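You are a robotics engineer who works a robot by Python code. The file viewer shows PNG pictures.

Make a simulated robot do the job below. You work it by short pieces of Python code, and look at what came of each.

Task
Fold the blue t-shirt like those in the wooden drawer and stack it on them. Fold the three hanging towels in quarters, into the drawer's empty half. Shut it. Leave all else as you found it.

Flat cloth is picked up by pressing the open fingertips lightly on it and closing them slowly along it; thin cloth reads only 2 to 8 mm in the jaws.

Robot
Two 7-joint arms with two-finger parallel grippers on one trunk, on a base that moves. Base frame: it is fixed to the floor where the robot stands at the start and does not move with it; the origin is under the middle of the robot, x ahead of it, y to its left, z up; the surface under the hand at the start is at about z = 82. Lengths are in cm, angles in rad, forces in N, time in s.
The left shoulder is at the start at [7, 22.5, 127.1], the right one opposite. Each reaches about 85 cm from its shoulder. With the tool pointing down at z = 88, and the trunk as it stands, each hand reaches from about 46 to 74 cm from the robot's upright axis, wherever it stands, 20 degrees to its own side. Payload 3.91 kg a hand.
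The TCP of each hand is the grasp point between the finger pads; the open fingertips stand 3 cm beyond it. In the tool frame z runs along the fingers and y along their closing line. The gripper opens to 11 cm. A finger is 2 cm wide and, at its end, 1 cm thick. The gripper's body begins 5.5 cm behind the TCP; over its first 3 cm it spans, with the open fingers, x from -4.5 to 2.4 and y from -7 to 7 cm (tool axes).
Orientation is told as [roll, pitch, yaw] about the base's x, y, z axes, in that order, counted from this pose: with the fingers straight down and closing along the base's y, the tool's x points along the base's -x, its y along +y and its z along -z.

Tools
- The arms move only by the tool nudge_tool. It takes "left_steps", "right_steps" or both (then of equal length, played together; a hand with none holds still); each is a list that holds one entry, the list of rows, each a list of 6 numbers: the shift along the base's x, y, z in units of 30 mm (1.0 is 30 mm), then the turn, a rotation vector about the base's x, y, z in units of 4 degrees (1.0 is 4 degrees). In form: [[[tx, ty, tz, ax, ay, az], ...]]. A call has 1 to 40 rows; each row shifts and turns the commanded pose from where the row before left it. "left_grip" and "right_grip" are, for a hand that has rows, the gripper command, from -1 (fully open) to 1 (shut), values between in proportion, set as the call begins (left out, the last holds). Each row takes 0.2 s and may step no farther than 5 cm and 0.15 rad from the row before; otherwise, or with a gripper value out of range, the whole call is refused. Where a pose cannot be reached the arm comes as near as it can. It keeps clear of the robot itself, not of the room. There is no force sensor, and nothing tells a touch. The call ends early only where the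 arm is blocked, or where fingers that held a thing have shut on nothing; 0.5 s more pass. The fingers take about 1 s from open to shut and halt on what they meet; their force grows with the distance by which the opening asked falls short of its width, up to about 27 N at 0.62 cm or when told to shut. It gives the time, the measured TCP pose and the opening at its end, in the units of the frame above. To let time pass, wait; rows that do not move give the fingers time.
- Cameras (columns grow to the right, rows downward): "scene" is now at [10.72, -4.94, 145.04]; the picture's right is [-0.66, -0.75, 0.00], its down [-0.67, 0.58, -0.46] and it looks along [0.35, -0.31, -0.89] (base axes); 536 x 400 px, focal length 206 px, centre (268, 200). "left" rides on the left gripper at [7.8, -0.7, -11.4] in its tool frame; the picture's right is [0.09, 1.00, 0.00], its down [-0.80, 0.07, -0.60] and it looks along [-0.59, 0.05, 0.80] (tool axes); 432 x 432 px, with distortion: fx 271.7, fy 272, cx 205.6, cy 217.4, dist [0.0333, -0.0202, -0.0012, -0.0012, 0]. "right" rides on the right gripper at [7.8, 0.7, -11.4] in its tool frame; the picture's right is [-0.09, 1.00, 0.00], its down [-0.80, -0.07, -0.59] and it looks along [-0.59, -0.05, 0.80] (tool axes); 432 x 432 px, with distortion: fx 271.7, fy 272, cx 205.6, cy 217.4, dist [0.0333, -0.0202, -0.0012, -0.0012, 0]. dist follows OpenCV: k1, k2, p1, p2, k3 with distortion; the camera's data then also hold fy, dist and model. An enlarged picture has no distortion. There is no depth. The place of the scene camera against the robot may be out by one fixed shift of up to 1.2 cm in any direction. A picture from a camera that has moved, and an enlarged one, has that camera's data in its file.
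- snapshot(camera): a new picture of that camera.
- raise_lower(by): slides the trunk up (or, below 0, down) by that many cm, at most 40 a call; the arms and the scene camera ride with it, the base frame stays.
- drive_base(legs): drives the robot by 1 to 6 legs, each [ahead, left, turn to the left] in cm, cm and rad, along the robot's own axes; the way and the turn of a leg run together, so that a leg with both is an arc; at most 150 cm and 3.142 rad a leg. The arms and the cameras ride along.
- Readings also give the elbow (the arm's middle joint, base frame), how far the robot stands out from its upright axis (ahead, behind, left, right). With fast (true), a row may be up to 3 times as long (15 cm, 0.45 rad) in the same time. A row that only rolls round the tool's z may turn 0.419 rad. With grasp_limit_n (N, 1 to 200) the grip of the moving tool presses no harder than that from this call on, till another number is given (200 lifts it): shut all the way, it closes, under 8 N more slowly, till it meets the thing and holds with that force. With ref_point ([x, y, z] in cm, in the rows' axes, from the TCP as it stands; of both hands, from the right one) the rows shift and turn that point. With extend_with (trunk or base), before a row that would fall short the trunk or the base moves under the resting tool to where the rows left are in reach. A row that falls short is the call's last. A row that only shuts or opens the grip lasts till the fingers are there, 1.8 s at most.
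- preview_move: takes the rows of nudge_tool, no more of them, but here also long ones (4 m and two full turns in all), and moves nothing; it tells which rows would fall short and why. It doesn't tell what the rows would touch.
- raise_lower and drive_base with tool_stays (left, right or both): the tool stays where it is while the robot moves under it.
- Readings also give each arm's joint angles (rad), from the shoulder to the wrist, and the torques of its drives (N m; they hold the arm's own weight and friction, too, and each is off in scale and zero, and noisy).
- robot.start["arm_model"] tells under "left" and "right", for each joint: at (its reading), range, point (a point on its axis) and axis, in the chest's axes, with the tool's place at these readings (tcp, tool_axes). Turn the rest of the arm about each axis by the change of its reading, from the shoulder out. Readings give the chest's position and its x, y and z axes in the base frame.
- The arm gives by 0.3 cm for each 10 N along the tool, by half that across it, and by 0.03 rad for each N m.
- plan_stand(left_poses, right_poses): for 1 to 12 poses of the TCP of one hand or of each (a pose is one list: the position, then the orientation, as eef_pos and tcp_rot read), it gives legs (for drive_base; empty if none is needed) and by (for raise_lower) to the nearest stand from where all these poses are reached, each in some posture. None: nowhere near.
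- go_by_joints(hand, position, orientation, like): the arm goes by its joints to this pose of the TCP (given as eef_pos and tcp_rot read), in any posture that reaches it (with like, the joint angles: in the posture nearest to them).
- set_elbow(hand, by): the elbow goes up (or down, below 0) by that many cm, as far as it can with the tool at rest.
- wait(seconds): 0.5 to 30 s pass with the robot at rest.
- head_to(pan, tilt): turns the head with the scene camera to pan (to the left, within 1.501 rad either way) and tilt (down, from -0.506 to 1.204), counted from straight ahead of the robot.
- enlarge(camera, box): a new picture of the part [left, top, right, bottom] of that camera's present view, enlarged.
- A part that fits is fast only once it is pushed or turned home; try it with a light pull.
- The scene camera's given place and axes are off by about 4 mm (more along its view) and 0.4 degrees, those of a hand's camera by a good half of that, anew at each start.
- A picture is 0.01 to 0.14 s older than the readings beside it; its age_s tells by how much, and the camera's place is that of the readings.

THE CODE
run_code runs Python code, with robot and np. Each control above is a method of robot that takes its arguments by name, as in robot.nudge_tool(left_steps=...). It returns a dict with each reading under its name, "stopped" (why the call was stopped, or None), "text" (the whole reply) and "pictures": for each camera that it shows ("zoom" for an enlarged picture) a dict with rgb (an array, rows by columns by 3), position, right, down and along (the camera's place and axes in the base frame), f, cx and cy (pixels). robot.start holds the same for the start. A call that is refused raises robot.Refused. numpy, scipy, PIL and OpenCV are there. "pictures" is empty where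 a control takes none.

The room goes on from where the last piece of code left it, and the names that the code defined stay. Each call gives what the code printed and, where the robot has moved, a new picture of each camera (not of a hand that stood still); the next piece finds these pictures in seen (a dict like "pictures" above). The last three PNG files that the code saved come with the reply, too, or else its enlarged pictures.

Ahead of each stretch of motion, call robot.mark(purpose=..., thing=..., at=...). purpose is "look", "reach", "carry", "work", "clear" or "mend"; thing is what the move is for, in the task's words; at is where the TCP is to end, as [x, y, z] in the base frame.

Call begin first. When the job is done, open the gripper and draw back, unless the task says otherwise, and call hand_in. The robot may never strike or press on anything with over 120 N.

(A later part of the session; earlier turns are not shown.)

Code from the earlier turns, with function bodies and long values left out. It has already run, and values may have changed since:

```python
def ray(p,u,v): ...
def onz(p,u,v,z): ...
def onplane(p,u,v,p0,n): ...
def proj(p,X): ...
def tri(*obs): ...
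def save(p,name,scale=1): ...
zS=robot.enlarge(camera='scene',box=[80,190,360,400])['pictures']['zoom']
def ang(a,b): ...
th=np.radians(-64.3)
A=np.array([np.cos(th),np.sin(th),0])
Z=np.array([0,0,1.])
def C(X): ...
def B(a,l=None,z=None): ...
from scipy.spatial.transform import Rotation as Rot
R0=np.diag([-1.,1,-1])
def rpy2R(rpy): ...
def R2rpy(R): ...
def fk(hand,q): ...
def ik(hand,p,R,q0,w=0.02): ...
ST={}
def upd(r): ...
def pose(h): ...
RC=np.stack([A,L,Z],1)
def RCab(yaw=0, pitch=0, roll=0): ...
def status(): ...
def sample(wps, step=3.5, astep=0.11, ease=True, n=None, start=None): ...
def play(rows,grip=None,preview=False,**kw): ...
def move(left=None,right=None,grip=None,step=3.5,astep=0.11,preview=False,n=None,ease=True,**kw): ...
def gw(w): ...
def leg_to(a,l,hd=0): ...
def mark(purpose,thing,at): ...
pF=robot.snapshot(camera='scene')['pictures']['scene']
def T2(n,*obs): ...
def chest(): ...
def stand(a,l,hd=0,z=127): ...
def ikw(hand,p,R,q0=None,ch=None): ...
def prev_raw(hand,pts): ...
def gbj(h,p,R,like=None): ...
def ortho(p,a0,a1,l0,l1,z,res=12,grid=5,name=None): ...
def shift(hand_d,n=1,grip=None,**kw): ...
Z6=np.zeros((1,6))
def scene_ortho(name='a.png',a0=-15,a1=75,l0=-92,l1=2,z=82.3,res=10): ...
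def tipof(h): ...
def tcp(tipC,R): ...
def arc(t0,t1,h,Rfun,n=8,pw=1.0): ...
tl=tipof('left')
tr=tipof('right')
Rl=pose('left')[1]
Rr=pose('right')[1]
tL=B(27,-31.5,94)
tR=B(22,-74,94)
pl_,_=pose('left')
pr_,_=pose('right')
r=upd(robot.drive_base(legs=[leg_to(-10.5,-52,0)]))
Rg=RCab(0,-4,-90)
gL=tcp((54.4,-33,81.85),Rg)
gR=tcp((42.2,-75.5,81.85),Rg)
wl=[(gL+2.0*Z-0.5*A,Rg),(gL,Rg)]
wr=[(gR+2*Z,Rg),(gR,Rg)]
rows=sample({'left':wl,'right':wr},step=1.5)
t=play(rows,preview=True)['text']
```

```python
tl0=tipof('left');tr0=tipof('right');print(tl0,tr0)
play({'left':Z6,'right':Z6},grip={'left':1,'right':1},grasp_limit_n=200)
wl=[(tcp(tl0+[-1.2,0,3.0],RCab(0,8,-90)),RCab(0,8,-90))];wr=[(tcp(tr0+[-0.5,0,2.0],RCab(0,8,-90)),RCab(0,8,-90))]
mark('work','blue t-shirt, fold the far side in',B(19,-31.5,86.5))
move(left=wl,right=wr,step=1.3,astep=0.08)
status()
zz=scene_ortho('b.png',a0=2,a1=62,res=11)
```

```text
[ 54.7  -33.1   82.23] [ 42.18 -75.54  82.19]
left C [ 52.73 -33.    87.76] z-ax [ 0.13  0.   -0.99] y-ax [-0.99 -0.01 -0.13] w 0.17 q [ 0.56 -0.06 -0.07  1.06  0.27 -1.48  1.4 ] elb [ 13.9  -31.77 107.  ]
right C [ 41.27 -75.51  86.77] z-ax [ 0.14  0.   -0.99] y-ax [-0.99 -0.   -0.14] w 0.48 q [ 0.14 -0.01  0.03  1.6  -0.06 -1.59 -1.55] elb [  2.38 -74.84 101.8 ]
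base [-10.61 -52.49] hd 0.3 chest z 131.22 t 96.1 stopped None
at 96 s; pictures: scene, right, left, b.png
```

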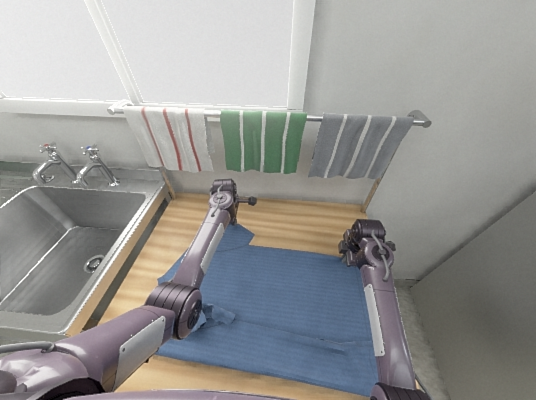

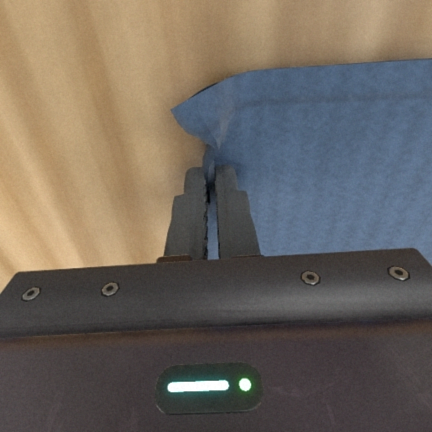

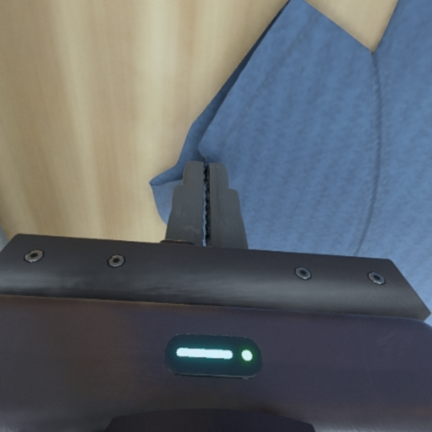

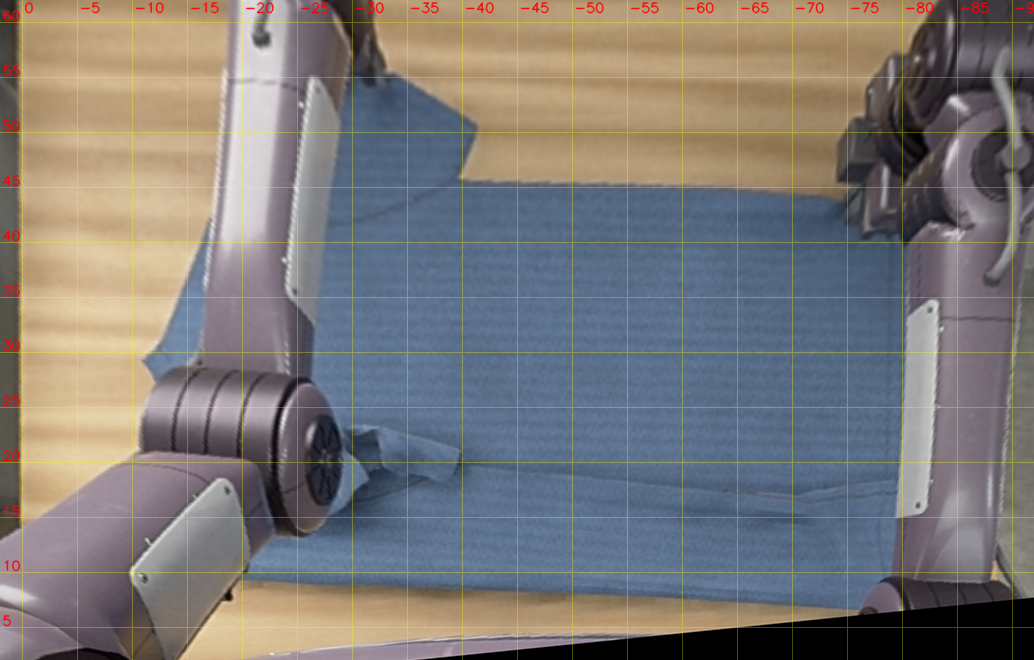

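```python
def arc2(t0,t1,h,Rfun,s0,n=7):
    t0=np.array(t0,float);t1=np.array(t1,float);out=[]
    for s in np.linspace(s0,1,n):
        f=(1-np.cos(np.pi*s))/2
        t=t0+(t1-t0)*f;t[2]+=h*np.sin(np.pi*s)
        R=Rfun(s);out.append((tcp(t,R),R))
    return out
Rf=lambda s:RCab(0,8+27*min(1,(s-0.1)/0.7),-90)
wl=arc2(tl0,(20.5,-31.8,85.4),12,Rf,0.25)
wr=arc2(tr0,(29.0,-75.0,83.6),4.8,Rf,0.25)
rows=sample({'left':wl,'right':wr},step=2.2)
t=play(rows,preview=True)['text']
if 'every row' in t:
    play(rows)
    status()
    zz=scene_ortho('b.png',a0=2,a1=52,res=11)
```

```text
every row is in reach
left C [ 18.82 -31.78  87.94] z-ax [ 0.58  0.   -0.82] y-ax [-0.82  0.01 -0.58] w 0.17 q [-0.94  0.08 -0.13  2.33  0.18 -0.77  1.52] elb [-26.86 -27.91 112.1 ]
right C [ 27.28 -75.02  86.05] z-ax [ 0.58 -0.   -0.82] y-ax [-0.82 -0.   -0.58] w 0.48 q [-0.62  0.04 -0.01  2.13 -0.   -0.9  -1.52] elb [-19.52 -76.06 105.7 ]
base [-10.6  -52.49] hd 0.3 chest z 131.25 t 102.1 stopped None
at 102 s; pictures: scene, right, left, b.png
```

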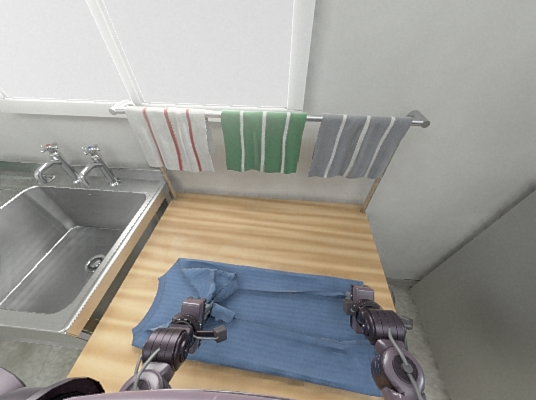

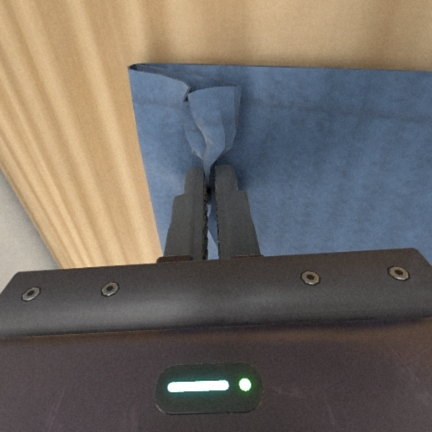

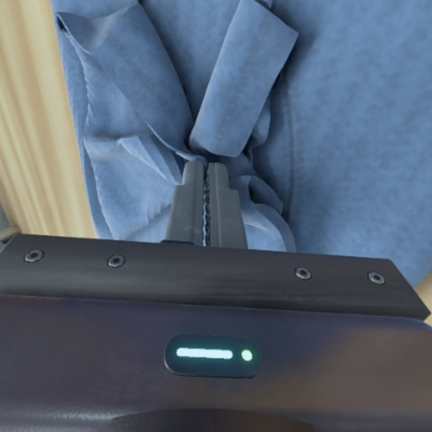

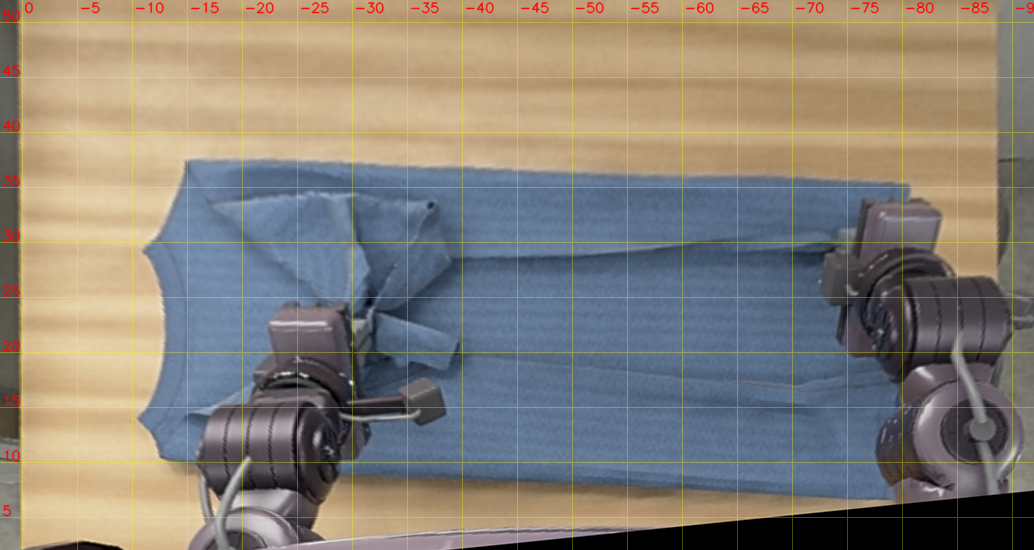

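```python
tl=tipof('left');tr=tipof('right');Rl=pose('left')[1];Rr=pose('right')[1]
wl=[(tcp(tl+[-2.6,0,-0.6],Rl),Rl)];wr=[(tcp(tr+[-3.8,0,-0.2],Rr),Rr)]
mark('work','blue t-shirt, set the far fold line',wl[-1][0])
move(left=wl,right=wr,step=1.2)
status()
zz=scene_ortho('b.png',a0=2,a1=52,res=11)
```

```text
left C [ 16.21 -31.78  87.36] z-ax [ 0.58  0.   -0.82] y-ax [-0.82  0.01 -0.58] w 0.17 q [-1.04  0.08 -0.13  2.34  0.18 -0.68  1.52] elb [-28.61 -27.63 114.4 ]
right C [ 23.49 -75.03  85.86] z-ax [ 0.58 -0.   -0.82] y-ax [-0.82 -0.   -0.58] w 0.48 q [-0.76  0.04 -0.01  2.2   0.01 -0.83 -1.53] elb [-22.87 -76.11 108.1 ]
base [-10.6  -52.49] hd 0.3 chest z 131.21 t 103.3 stopped None
at 103 s; pictures: scene, right, left, b.png
```

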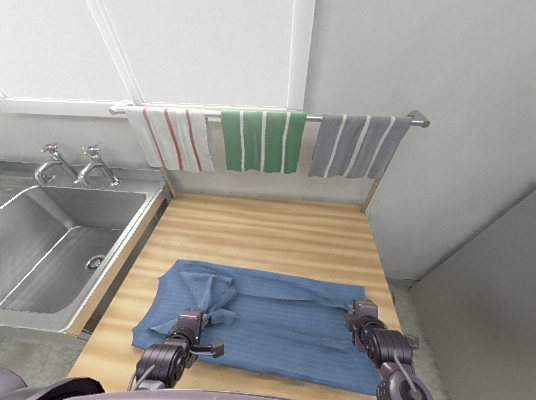

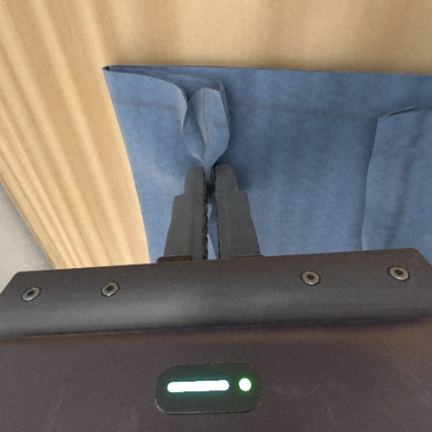

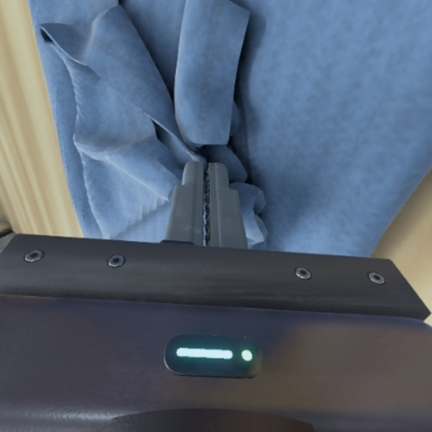

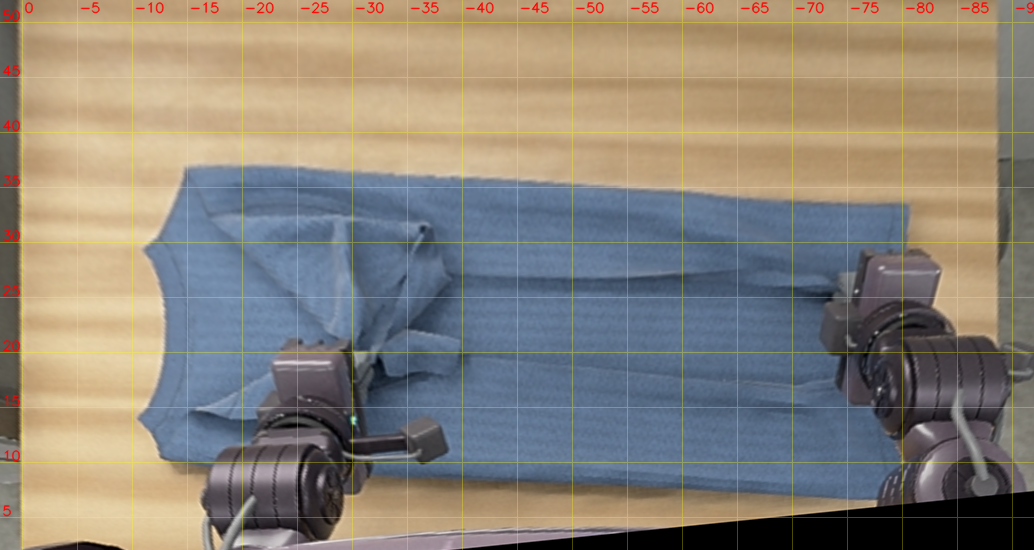

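```python
tL=B(14,-31,98);tR=B(20,-72,98)
mark('clear','blue t-shirt',tL)
play({'left':Z6,'right':Z6},grip={'left':gw(1.8),'right':gw(1.8)})
pl_,Rl=pose('left');pr_,Rr=pose('right')
move(left=[(pl_-2.2*A+2.8*Z,None),(B(16,-31,95),RCab(45))],right=[(pr_-2.2*A+2.8*Z,None),(B(21,-73,94),RCab(45))],grip={'left':gw(4),'right':gw(4)},step=2.5,astep=0.13)
status()
zz=scene_ortho('b.png',a0=2,a1=52,res=11)
for n,(p,u,v,z) in dict(sinkleg=(pF,114/2,523/2,0),sinkcorner=(pF,303/2,378/2,90),sinkbot=(pF,305/2,452/2,65),shelf=(pF,372/2,525/2,20),legL=(pF,409/2,581/2,0),legR=(pF,650/2,604/2,0),cab=(pF,838/2,608/2,0),cab2=(pF,1040/2,625/2,0)).items(): print(n,C(onz(p,u,v,z)))
T2('sinkcorner',(pF,303,378),(zS,118,303))
```

```text
left C [ 14.03 -31.72  91.28] z-ax [ 0.5  -0.03 -0.87] y-ax [-0.86  0.12 -0.5 ] w 3.94 q [-1.12  0.28 -0.13  2.51  0.18 -0.85  1.59] elb [-29.01 -21.77 117.  ]
right C [ 21.12 -74.79  90.67] z-ax [ 0.46 -0.04 -0.89] y-ax [-0.87  0.18 -0.46] w 3.98 q [-0.78  0.07 -0.14  2.38  0.35 -1.11 -1.59] elb [-23.22 -76.61 108.4 ]
base [-10.6  -52.49] hd 0.3 chest z 131.22 t 105.4 stopped None
sinkleg [ 13.14 117.29   0.  ]
sinkcorner [ 9.26  0.48 90.  ]
sinkbot [ 8.38 10.18 65.  ]
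shelf [12.26  7.92 20.  ]
legL [ 2.5  -3.21  0.  ]
legR [  2.75 -86.23   0.  ]
cab [   7.38 -148.53    0.  ]
cab2 [   8.16 -211.58    0.  ]
sinkcorner [11.07  2.21 88.82] [0.53 0.53]
at 105 s; pictures: scene, right, left, b.png
```

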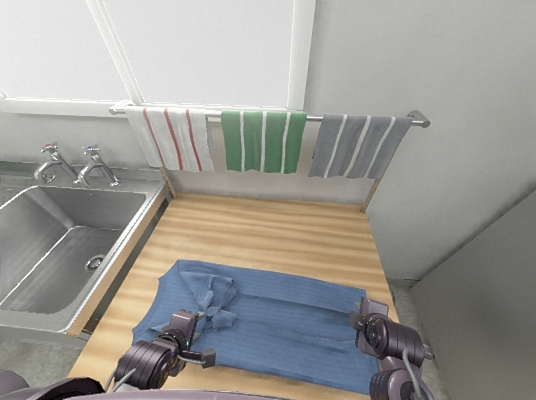

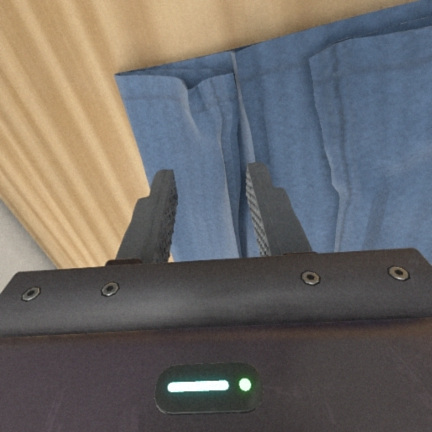

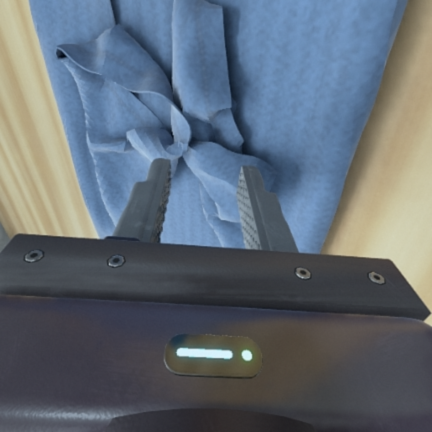

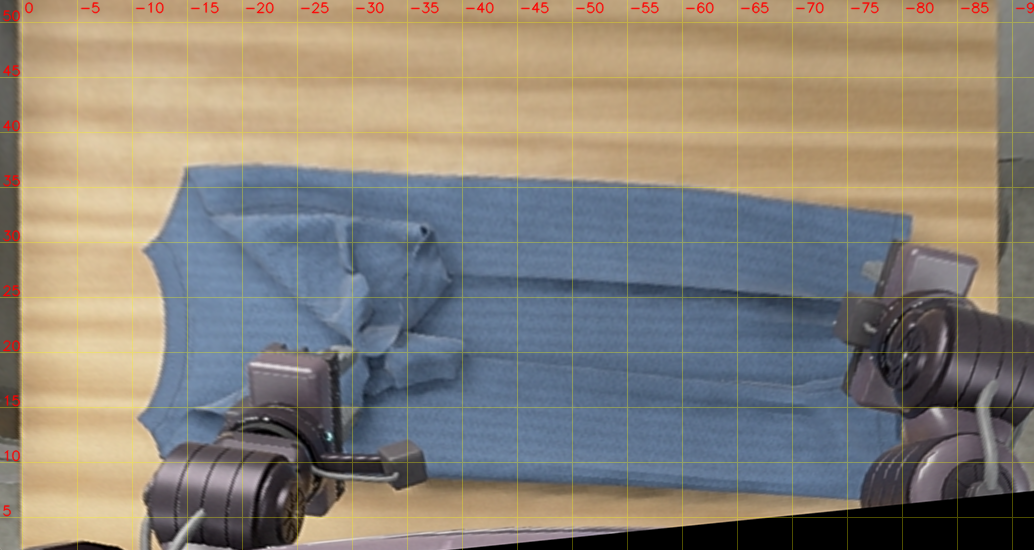

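```python
_play=play
def play(rows,grip=None,preview=False,**kw):
    ST.pop('cut short',None)
    r=_play(rows,grip,preview,**kw)
    if not preview:
        ex=[l for l in r['text'].split('\n') if not l.startswith(('t:','left_','right_','trunk travel','robot x','stands out','chest','head pan'))]
        if ex: print('NOTE',ex)
    return r
def drive(*targets,**kw):
    keep=list(ST['robot x, y, heading']);legs=[]
    for t in targets:
        legs.append(leg_to(*t));ST['robot x, y, heading']=[*B(t[0],t[1],0)[:2],th+np.radians(t[2])]
    ST['robot x, y, heading']=keep
    r=upd(robot.drive_base(legs=legs,**kw))
    ex=[l for l in r['text'].split('\n') if not l.startswith(('t:','left_','right_','trunk travel','robot x','stands out','chest','head pan'))]
    if ex or r['stopped']: print('NOTE',ex,r['stopped'])
    return r
mark('reach','blue t-shirt, shoulders',B(34.3,-15,85.2))
upd(robot.raise_lower(by=4))
drive((-32,-1,-35))
status()
zz=scene_ortho('b.png',a0=-2,a1=45,res=11)
```

```text
left C [ 0.55  2.13 95.27] z-ax [ 0.39 -0.32 -0.87] y-ax [-0.63  0.59 -0.5 ] w 3.94 q [-1.12  0.28 -0.14  2.51  0.19 -0.85  1.58] elb [-28.53  35.26 120.9 ]
right C [-18.73 -36.98  94.66] z-ax [ 0.34 -0.3  -0.89] y-ax [-0.6   0.66 -0.45] w 3.98 q [-0.77  0.07 -0.14  2.38  0.36 -1.12 -1.6 ] elb [-55.85 -12.96 112.2 ]
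base [-31.14  -0.07] hd -35.5 chest z 135.13 t 110.2 stopped None
at 110 s; pictures: scene, right, left, b.png
```

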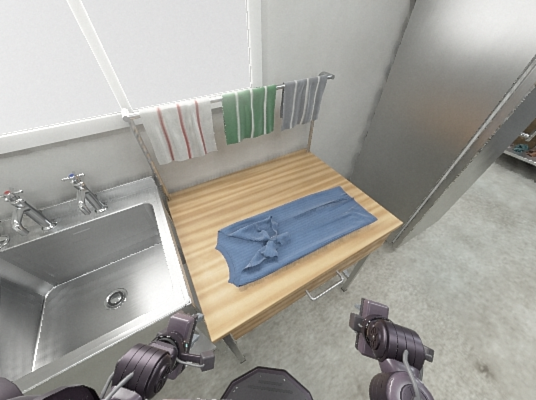

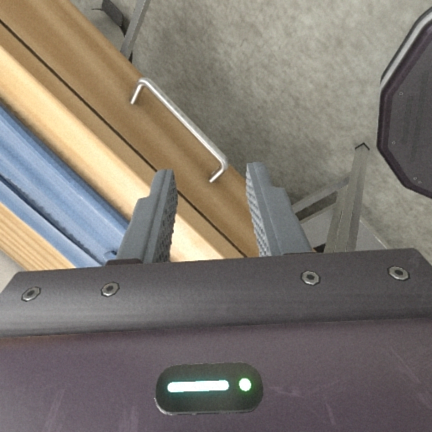

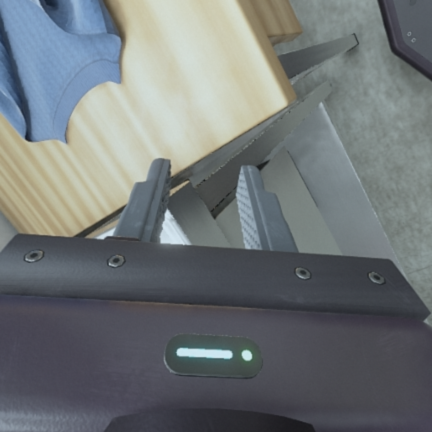

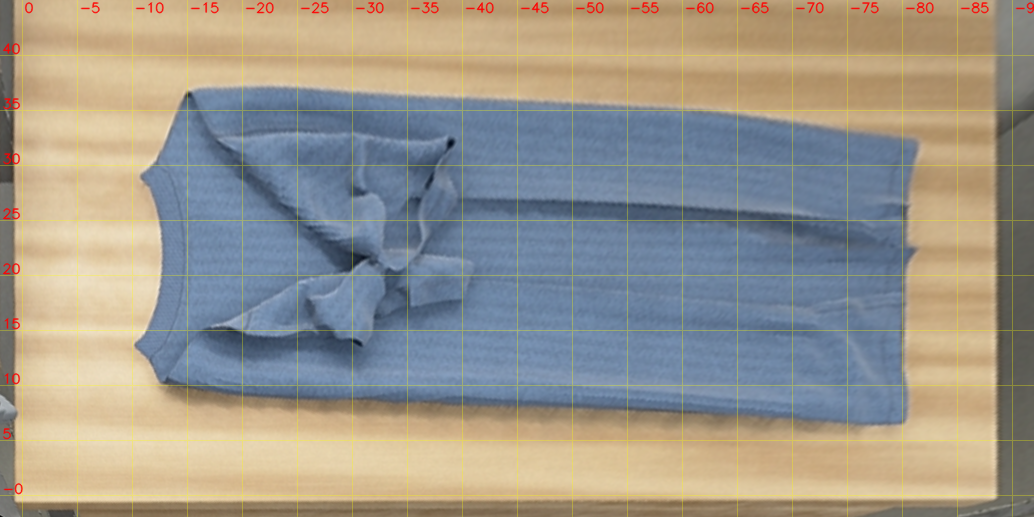

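```python
def RT(yaw=0,pitch=0,lean=0):
    # down pose with yaw, then fingers swung forward (+a) by pitch and to the left (+l) by lean, in table axes
    return RC@Rot.from_euler('x',lean,degrees=True).as_matrix()@Rot.from_euler('y',-pitch,degrees=True).as_matrix()@Rot.from_euler('z',yaw,degrees=True).as_matrix()@R0
print(RC.T@RT(0,0,20)[:,2])
Rf_=RT(-3,3,-3);Rn_=RT(-3,0,-3)
gL=tcp((34.2,-14.7,81.85),Rf_);gR=tcp((12.0,-12.4,81.85),Rn_)
wl=[(B(22,-6,95),RT(15,10)),(gL+4*Z,Rf_)];wr=[(B(2,-22,94),RT(15,10)),(gR+4*Z,Rn_)]
rows=sample({'left':wl+[(gL,None)],'right':wr+[(gR,None)]})
t=play(rows,preview=True)['text']
if 'every row' in t:
    move(left=wl,right=wr,grip={'left':gw(4),'right':gw(4)})
    status()
    ortho(robot.snapshot(camera='left')['pictures']['left'],24,42,-26,-4,82.3,res=30,grid=2,name='a.png')
    ortho(robot.snapshot(camera='right')['pictures']['right'],2,20,-24,-2,82.3,res=30,grid=2,name='b.png')
```

```text
[-0.    0.34 -0.94]
right hand would fall short: row 13, 14, 15 (row 13: the arm would meet the robot's body; short by 1.4 cm and 0.052 rad; the last pose is in reach with the trunk moved by -15.0 cm; with extend_with the robot looks for a place from which the rows are in reach)
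at 110 s; pictures: scene
```

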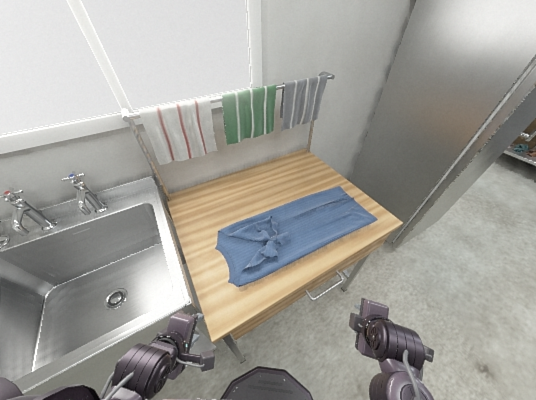

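```python
for dz in (9,12,15):
  for pn in (0,10):
    Rn_=RT(-3,pn,-3);gR=tcp((12.0,-12.4,81.85),Rn_)
    wl=[(B(22,-6,94+dz*.6),RT(15,10)),(gL+(4+dz)*Z,Rf_),(gL+dz*Z,None)];wr=[(B(2,-22,93+dz*.6),RT(15,10)),(gR+(4+dz)*Z,Rn_),(gR+dz*Z,None)]
    print(dz,pn,end=' ');play(sample({'left':wl,'right':wr}),preview=True)
```

```text
9 0 left hand would fall short: row 4, 5, 6, 7, 8, 9 (row 4: joint 5, 7 at its end (1 is at the shoulder); short by 2.5 cm and 0.07 rad; another posture of the arm reaches the last pose; with extend_with the robot looks for a place from which the rows are in reach)
right hand would fall short: row 14, 15 (row 14: the arm would meet the robot's body; short by 1.1 cm and 0.0 rad; the last pose is in reach with the trunk moved by -5.0 cm; with extend_with the robot looks for a place from which the rows are in reach)
9 10 left hand would fall short: row 4, 5, 6, 7, 8, 9 (row 4: joint 5, 7 at its end (1 is at the shoulder); short by 2.5 cm and 0.07 rad; another posture of the arm reaches the last pose; with extend_with the robot looks for a place from which the rows are in reach)
12 0 left hand would fall short: row 2, 5, 6, 7, 8, 9 (row 2: joint 4 at its end (1 is at the shoulder); short by 2.7 cm and 0.087 rad; another posture of the arm reaches the last pose; with extend_with the robot looks for a place from which the rows are in reach)
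12 10 left hand would fall short: row 2, 5, 6, 7, 8, 9 (row 2: joint 4 at its end (1 is at the shoulder); short by 2.7 cm and 0.087 rad; another posture of the arm reaches the last pose; with extend_with the robot looks for a place from which the rows are in reach)
15 0 left hand would fall short: row 1, 2, 3, 4, 7, 13 (row 1: joint 1, 4 at its end (1 is at the shoulder); short by 1.7 cm and 0.052 rad; another posture of the arm reaches the last pose; with extend_with the robot looks for a place from which the rows are in reach)
right hand would fall short: row 13, 14 (row 13: the arm would meet the other arm; short by 1.1 cm and 0.07 rad; another posture of the arm reaches the last pose; with extend_with the robot looks for a place from which the rows are in reach)
15 10 left hand would fall short: row 1, 2, 3, 4, 7, 13 (row 1: joint 1, 4 at its end (1 is at the shoulder); short by 1.7 cm and 0.052 rad; another posture of the arm reaches the last pose; with extend_with the robot looks for a place from which the rows are in reach)
right hand would fall short: row 13 (row 13: the arm would meet the other arm; short by 0.7 cm and 0.035 rad; another posture of the arm reaches the last pose; with extend_with the robot looks for a place from which the rows are in reach)
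at 110 s; pictures: scene
```

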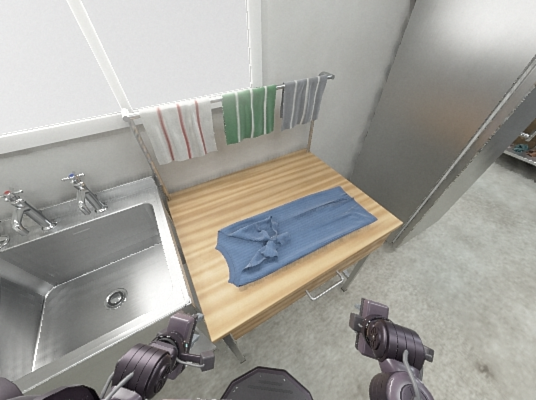

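```python
dz=9;Rn_=RT(-3,10,-3);gR=tcp((12.0,-12.4,81.85),Rn_)
Rf_=RT(-3,6,-3);gL=tcp((34.2,-14.7,81.85),Rf_)
wl=[(B(24,-8,96),RT(12,22)),(gL+(4+dz)*Z,Rf_)];wr=[(B(0,-24,96),RT(15,20)),(gR+(4+dz)*Z,Rn_)]
t=play(sample({'left':wl+[(gL+dz*Z,None)],'right':wr+[(gR+dz*Z,None)]}),preview=True)['text']
if 'every row' in t:
    move(left=wl,right=wr,grip={'left':gw(4),'right':gw(4)})
    upd(robot.raise_lower(by=-dz))
    status()
    ortho(robot.snapshot(camera='left')['pictures']['left'],24,42,-26,-4,82.3,res=30,grid=2,name='a.png')
    ortho(robot.snapshot(camera='right')['pictures']['right'],2,20,-24,-2,82.3,res=30,grid=2,name='b.png')
```

```text
every row is in reach
NOTE ["left joints allow a turn about the tool's z of: [0.698, -3.142]", "right joints allow a turn about the tool's z of: [0.698, -3.491]"]
left C [ 33.86 -14.63  88.85] z-ax [ 0.1  -0.05 -0.99] y-ax [ 0.05  1.   -0.04] w 3.94 q [ 0.55  0.03  0.17  1.26 -0.52 -1.7   0.92] elb [  2.03   4.91 101.6 ]
right C [ 11.43 -12.24  88.83] z-ax [ 0.17 -0.05 -0.98] y-ax [ 0.05  1.   -0.04] w 3.98 q [ 1.27 -0.19 -1.6   1.24 -1.41 -0.46  2.39] elb [-11.94 -32.65 117.4 ]
base [-31.15  -0.06] hd -35.5 chest z 126.07 t 119.0 stopped None
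at 119 s; pictures: scene, right, left, a.png, b.png
```

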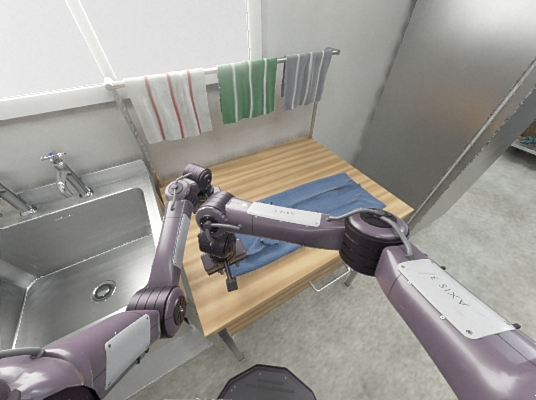

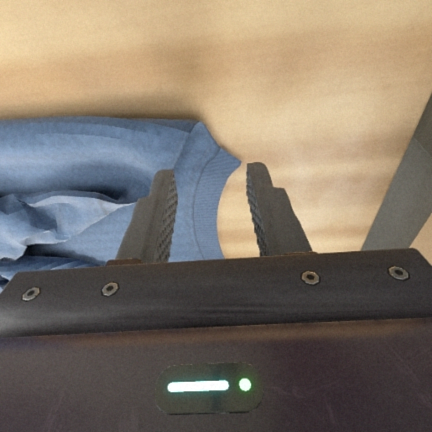

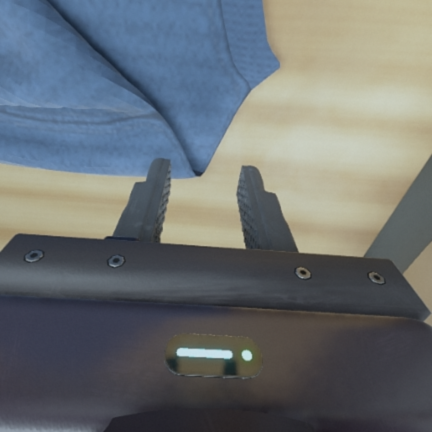

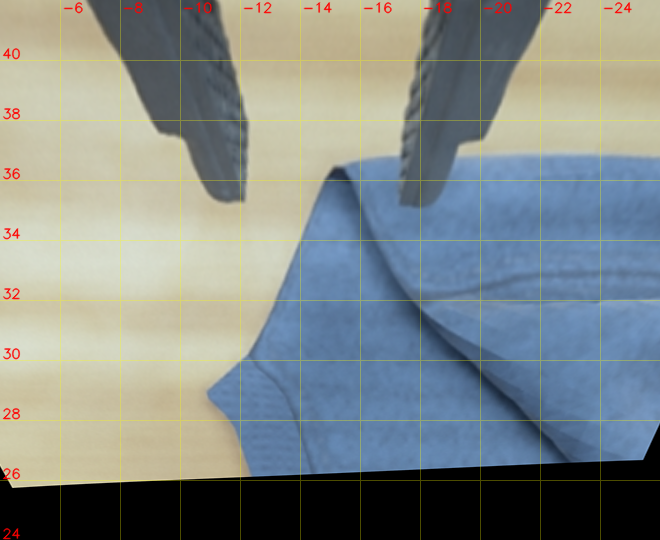

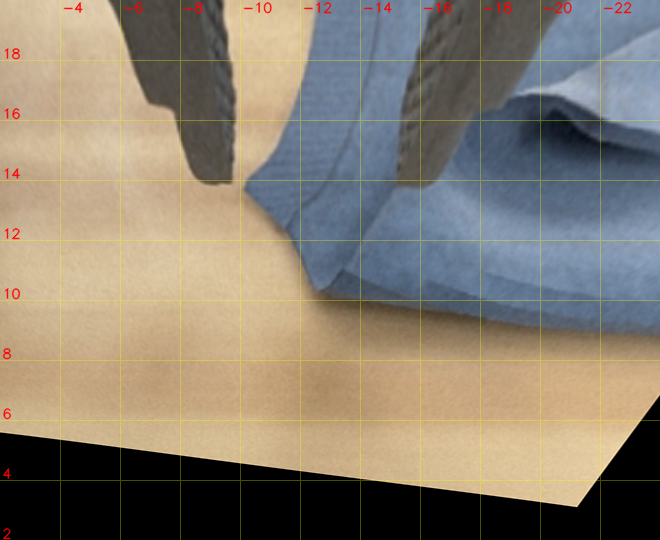

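```python
Rf_=RT(-6,4,-5);gL=tcp((32.7,-14.1,81.8),Rf_)
Rn_=RT(-3,8,-5);gR=tcp((13.0,-11.35,81.85),Rn_)
wl=[(gL+1.8*Z,Rf_),(gL,Rf_)];wr=[(gR+1.8*Z,Rn_),(gR,Rn_)]
rows=sample({'left':wl,'right':wr},step=1.4)
t=play(rows,preview=True)['text']
if 'every row' in t:
    play(rows,grip={'left':gw(3.8),'right':gw(3.9)})
    status();print(tipof('left'),tipof('right'))
    a=robot.enlarge(camera='left',box=[120,90,300,270])['pictures']['zoom'];save(a,'a.png',1.5)
    a=robot.enlarge(camera='right',box=[120,90,300,270])['pictures']['zoom'];save(a,'b.png',1.5)
```

```text
every row is in reach
NOTE ["left joints allow a turn about the tool's z of: [5.236, -1.047]", "right joints allow a turn about the tool's z of: [0.873, -1.047]"]
left C [ 32.51 -13.71  85.26] z-ax [ 0.07 -0.08 -0.99] y-ax [ 0.1   0.99 -0.07] w 3.71 q [ 0.5   0.02  0.21  1.23 -0.55 -1.63  0.86] elb [  0.81   5.6  100.7 ]
right C [ 12.63 -11.12  85.3 ] z-ax [ 0.14 -0.08 -0.99] y-ax [ 0.06  1.   -0.07] w 3.91 q [ 1.26 -0.31 -1.72  1.03 -1.31 -0.38  2.32] elb [-10.97 -29.01 117.3 ]
base [-31.15  -0.06] hd -35.5 chest z 126.16 t 120.4 stopped None
[ 32.72 -13.95  82.28] [ 13.06 -11.35  82.34]
at 120 s; pictures: scene, right, left, a.png, b.png
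```

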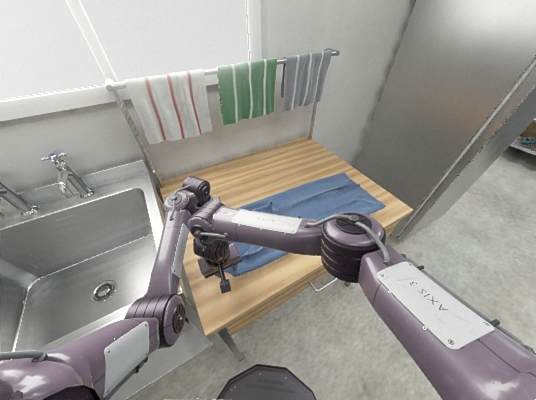

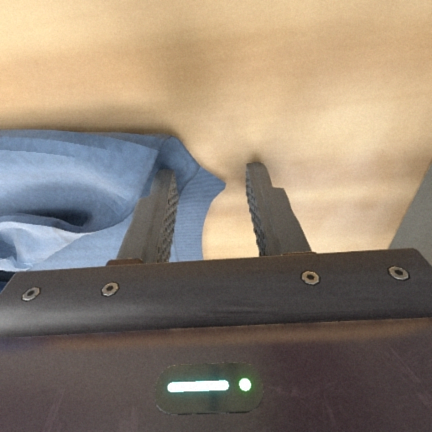

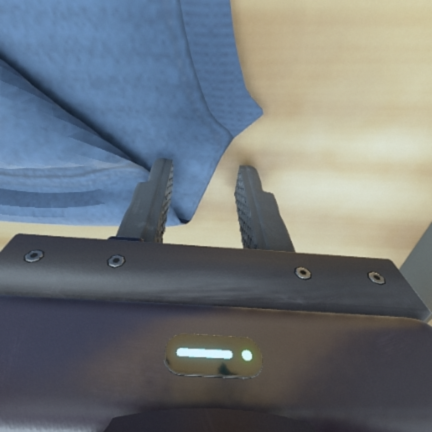

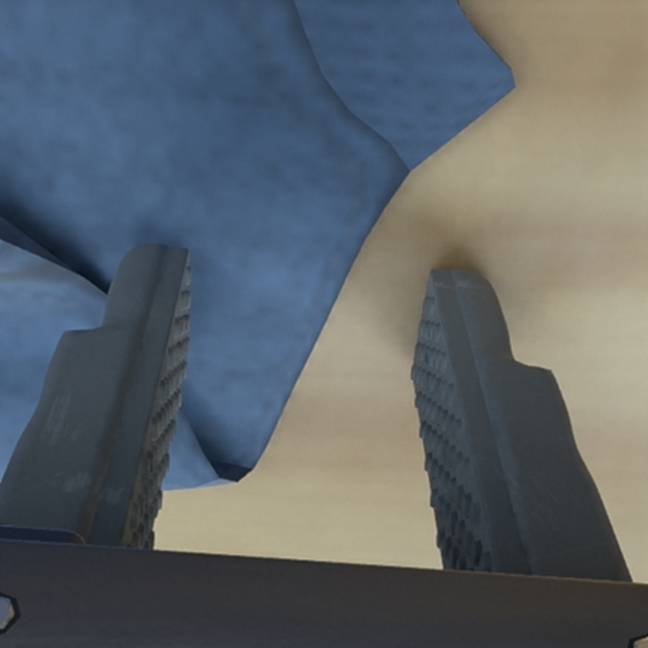

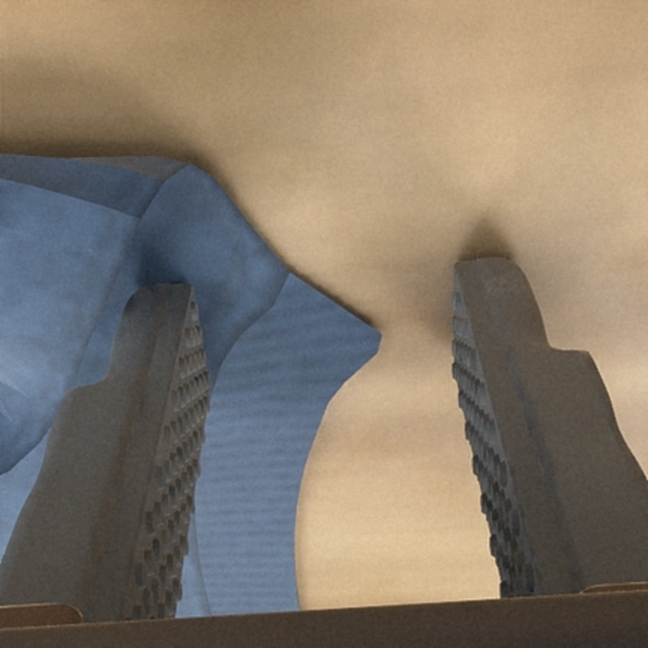

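```python
def pinch(hs=('left','right'),zoom=True):
    play({h:Z6 for h in hs},grip={h:1 for h in hs},grasp_limit_n=7.5)
    status()
    if zoom:
        for h,n in zip(hs,('a.png','b.png')):
            a=robot.enlarge(camera=h,box=[110,80,310,280])['pictures']['zoom'];save(a,n,1.5)
pinch()
```

```text
NOTE ["left joints allow a turn about the tool's z of: [5.236, -1.222]", "right joints allow a turn about the tool's z of: [0.873, -1.047]"]
left C [ 32.54 -13.91  85.22] z-ax [ 0.07 -0.1  -0.99] y-ax [ 0.11  0.99 -0.09] w 0.2 q [ 0.49  0.02  0.21  1.24 -0.55 -1.62  0.86] elb [  0.59   5.61 100.6 ]
right C [ 12.62 -10.98  85.2 ] z-ax [ 0.14 -0.08 -0.99] y-ax [ 0.05  1.   -0.07] w 0.0 q [ 1.26 -0.31 -1.72  1.03 -1.31 -0.39  2.32] elb [-10.97 -29.01 117.2 ]
base [-31.15  -0.07] hd -35.6 chest z 126.14 t 125.3 stopped None
at 126 s; pictures: scene, right, left, a.png, b.png
```

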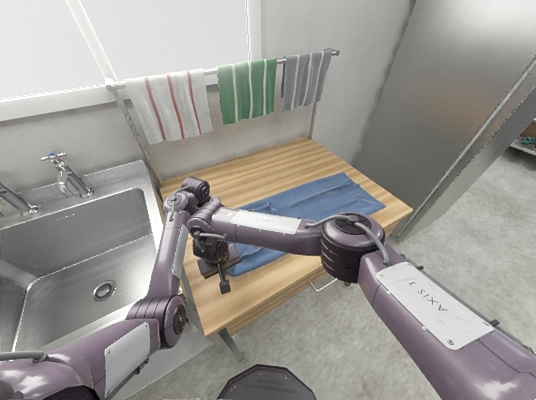

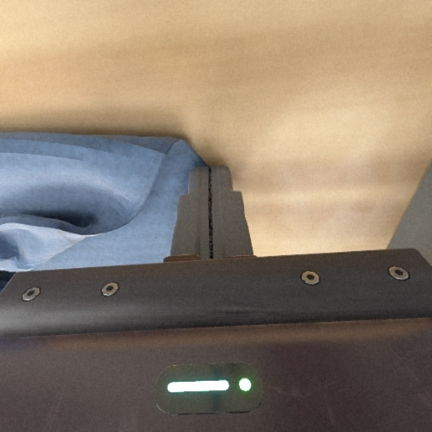

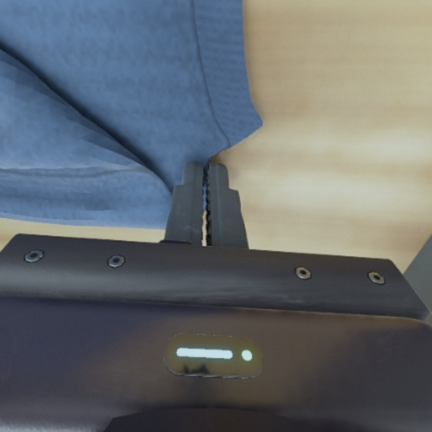

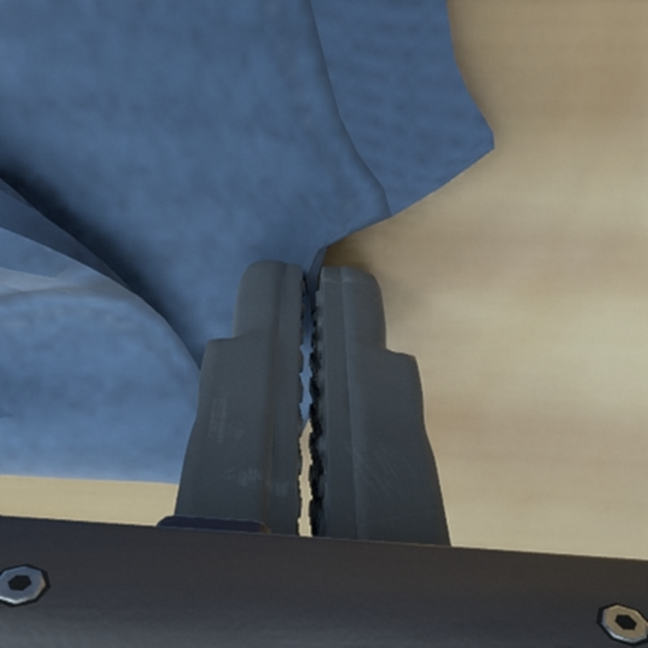

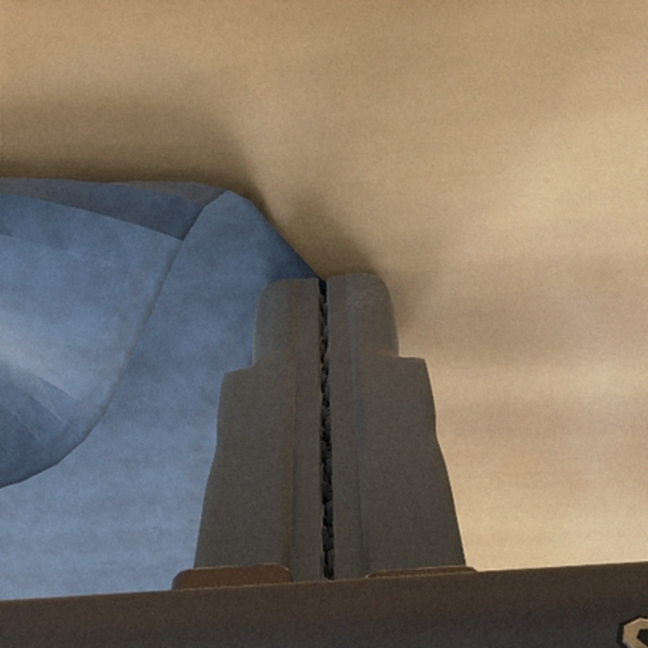

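```python
Rf_=RT(-6,3,0);gL=tcp((32.5,-13.75,81.95),Rf_)
Rn_=RT(-3,6,0);gR=tcp((12.7,-11.7,82.0),Rn_)
mark('mend','blue t-shirt, shoulders',gL)
pl_,_=pose('left');pr_,_=pose('right')
rows=sample({'left':[(pl_+1.2*Z,None),(gL+1.8*Z,Rf_)],'right':[(pr_+1.2*Z,None),(gR+1.8*Z,Rn_)]},step=1.0)
play({'left':Z6,'right':Z6},grip={'left':gw(1.3),'right':gw(1.3)},grasp_limit_n=200)
play(rows,grip={'left':gw(4.0),'right':gw(4.4)})
move(left=[(gL,Rf_)],right=[(gR,Rn_)],step=0.9)
status();print(tipof('left'),tipof('right'))
a=robot.enlarge(camera='left',box=[120,90,300,270])['pictures']['zoom'];save(a,'a.png',1.5)
a=robot.enlarge(camera='right',box=[120,90,300,270])['pictures']['zoom'];save(a,'b.png',1.5)
```

```text
NOTE ["left joints allow a turn about the tool's z of: [5.236, -1.047]", "right joints allow a turn about the tool's z of: [0.873, -1.047]"]
NOTE ["left joints allow a turn about the tool's z of: [0.524, -2.094]", "right joints allow a turn about the tool's z of: [0.873, -2.443]"]
NOTE ["left joints allow a turn about the tool's z of: [0.698, -1.92]", "right joints allow a turn about the tool's z of: [0.873, -2.269]"]
left C [ 32.35 -13.75  85.26] z-ax [ 0.05 -0.   -1.  ] y-ax [0.1  0.99 0.  ] w 3.98 q [ 0.52  0.04  0.14  1.2  -0.52 -1.68  0.89] elb [  1.61   5.66 101.2 ]
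right C [ 12.35 -11.6   85.29] z-ax [ 0.11 -0.   -0.99] y-ax [0.05 1.   0.  ] w 4.42 q [ 1.24 -0.26 -1.67  1.05 -1.31 -0.34  2.28] elb [-11.48 -30.54 116.8 ]
base [-31.15  -0.06] hd -35.5 chest z 126.16 t 128.3 stopped None
[ 32.51 -13.76  82.26] [ 12.67 -11.61  82.31]
at 129 s; pictures: scene, right, left, a.png, b.png
```

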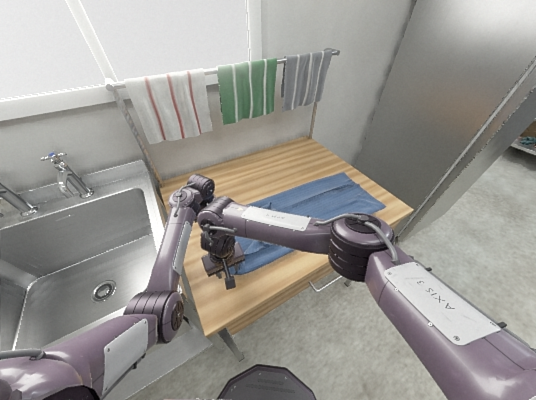

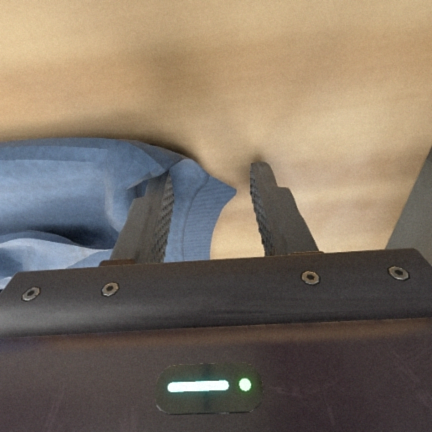

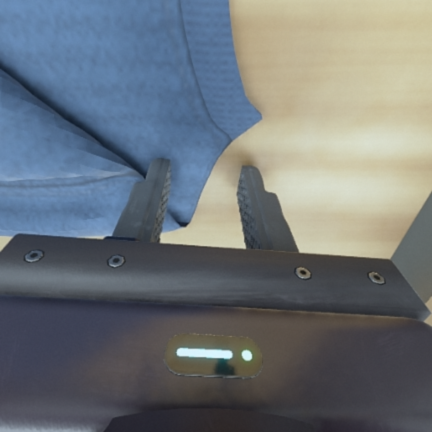

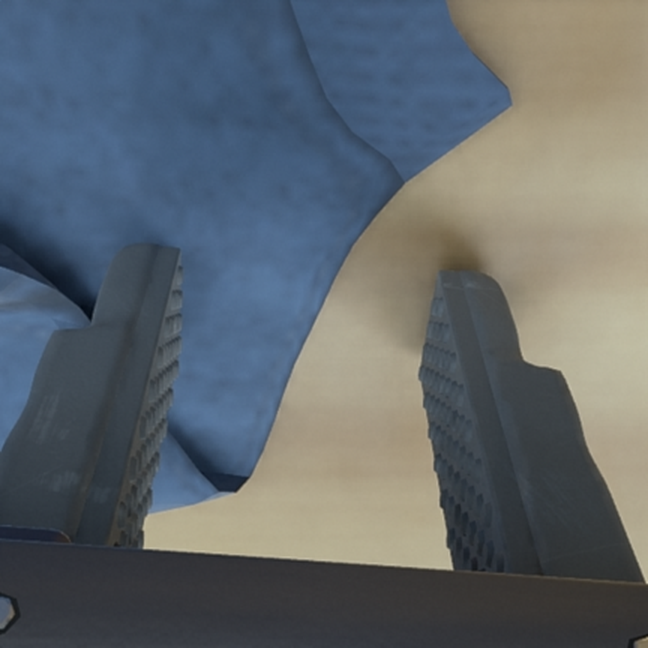

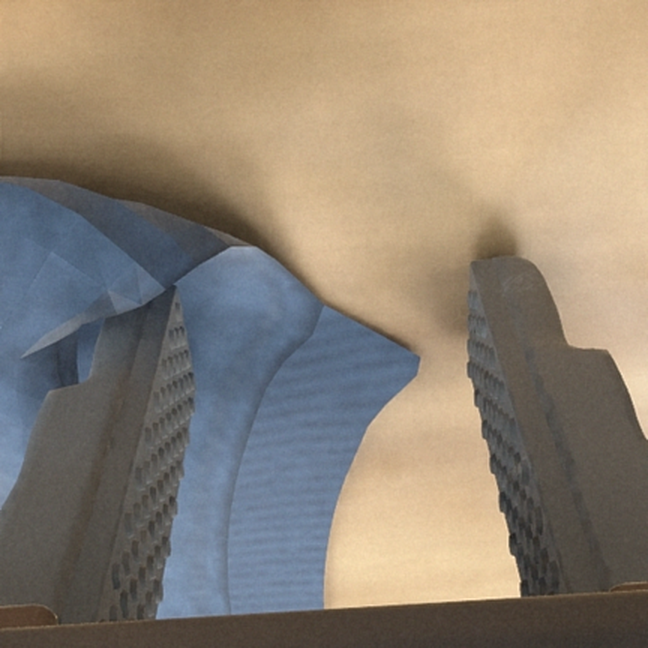

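```python
def play(rows,grip=None,preview=False,**kw):
    r=_play(rows,grip,preview,**kw)
    if not preview:
        ex=[l for l in r['text'].split('\n') if not l.startswith(('t:','left_','right_','trunk travel','robot x','stands out','chest','head pan')) and 'joints allow' not in l]
        if ex: print('NOTE',ex)
    return r
pinch()
```

```text
left C [ 32.34 -13.92  85.26] z-ax [ 0.06 -0.   -1.  ] y-ax [0.1 1.  0. ] w 0.0 q [ 0.52  0.04  0.13  1.2  -0.51 -1.68  0.89] elb [  1.61   5.66 101.1 ]
right C [ 12.38 -11.68  85.29] z-ax [ 0.11 -0.   -0.99] y-ax [0.05 1.   0.  ] w 0.24 q [ 1.24 -0.25 -1.67  1.06 -1.31 -0.34  2.27] elb [-11.52 -30.63 116.8 ]
base [-31.15  -0.06] hd -35.5 chest z 126.13 t 132.1 stopped None
at 132 s; pictures: scene, right, left, a.png, b.png
```

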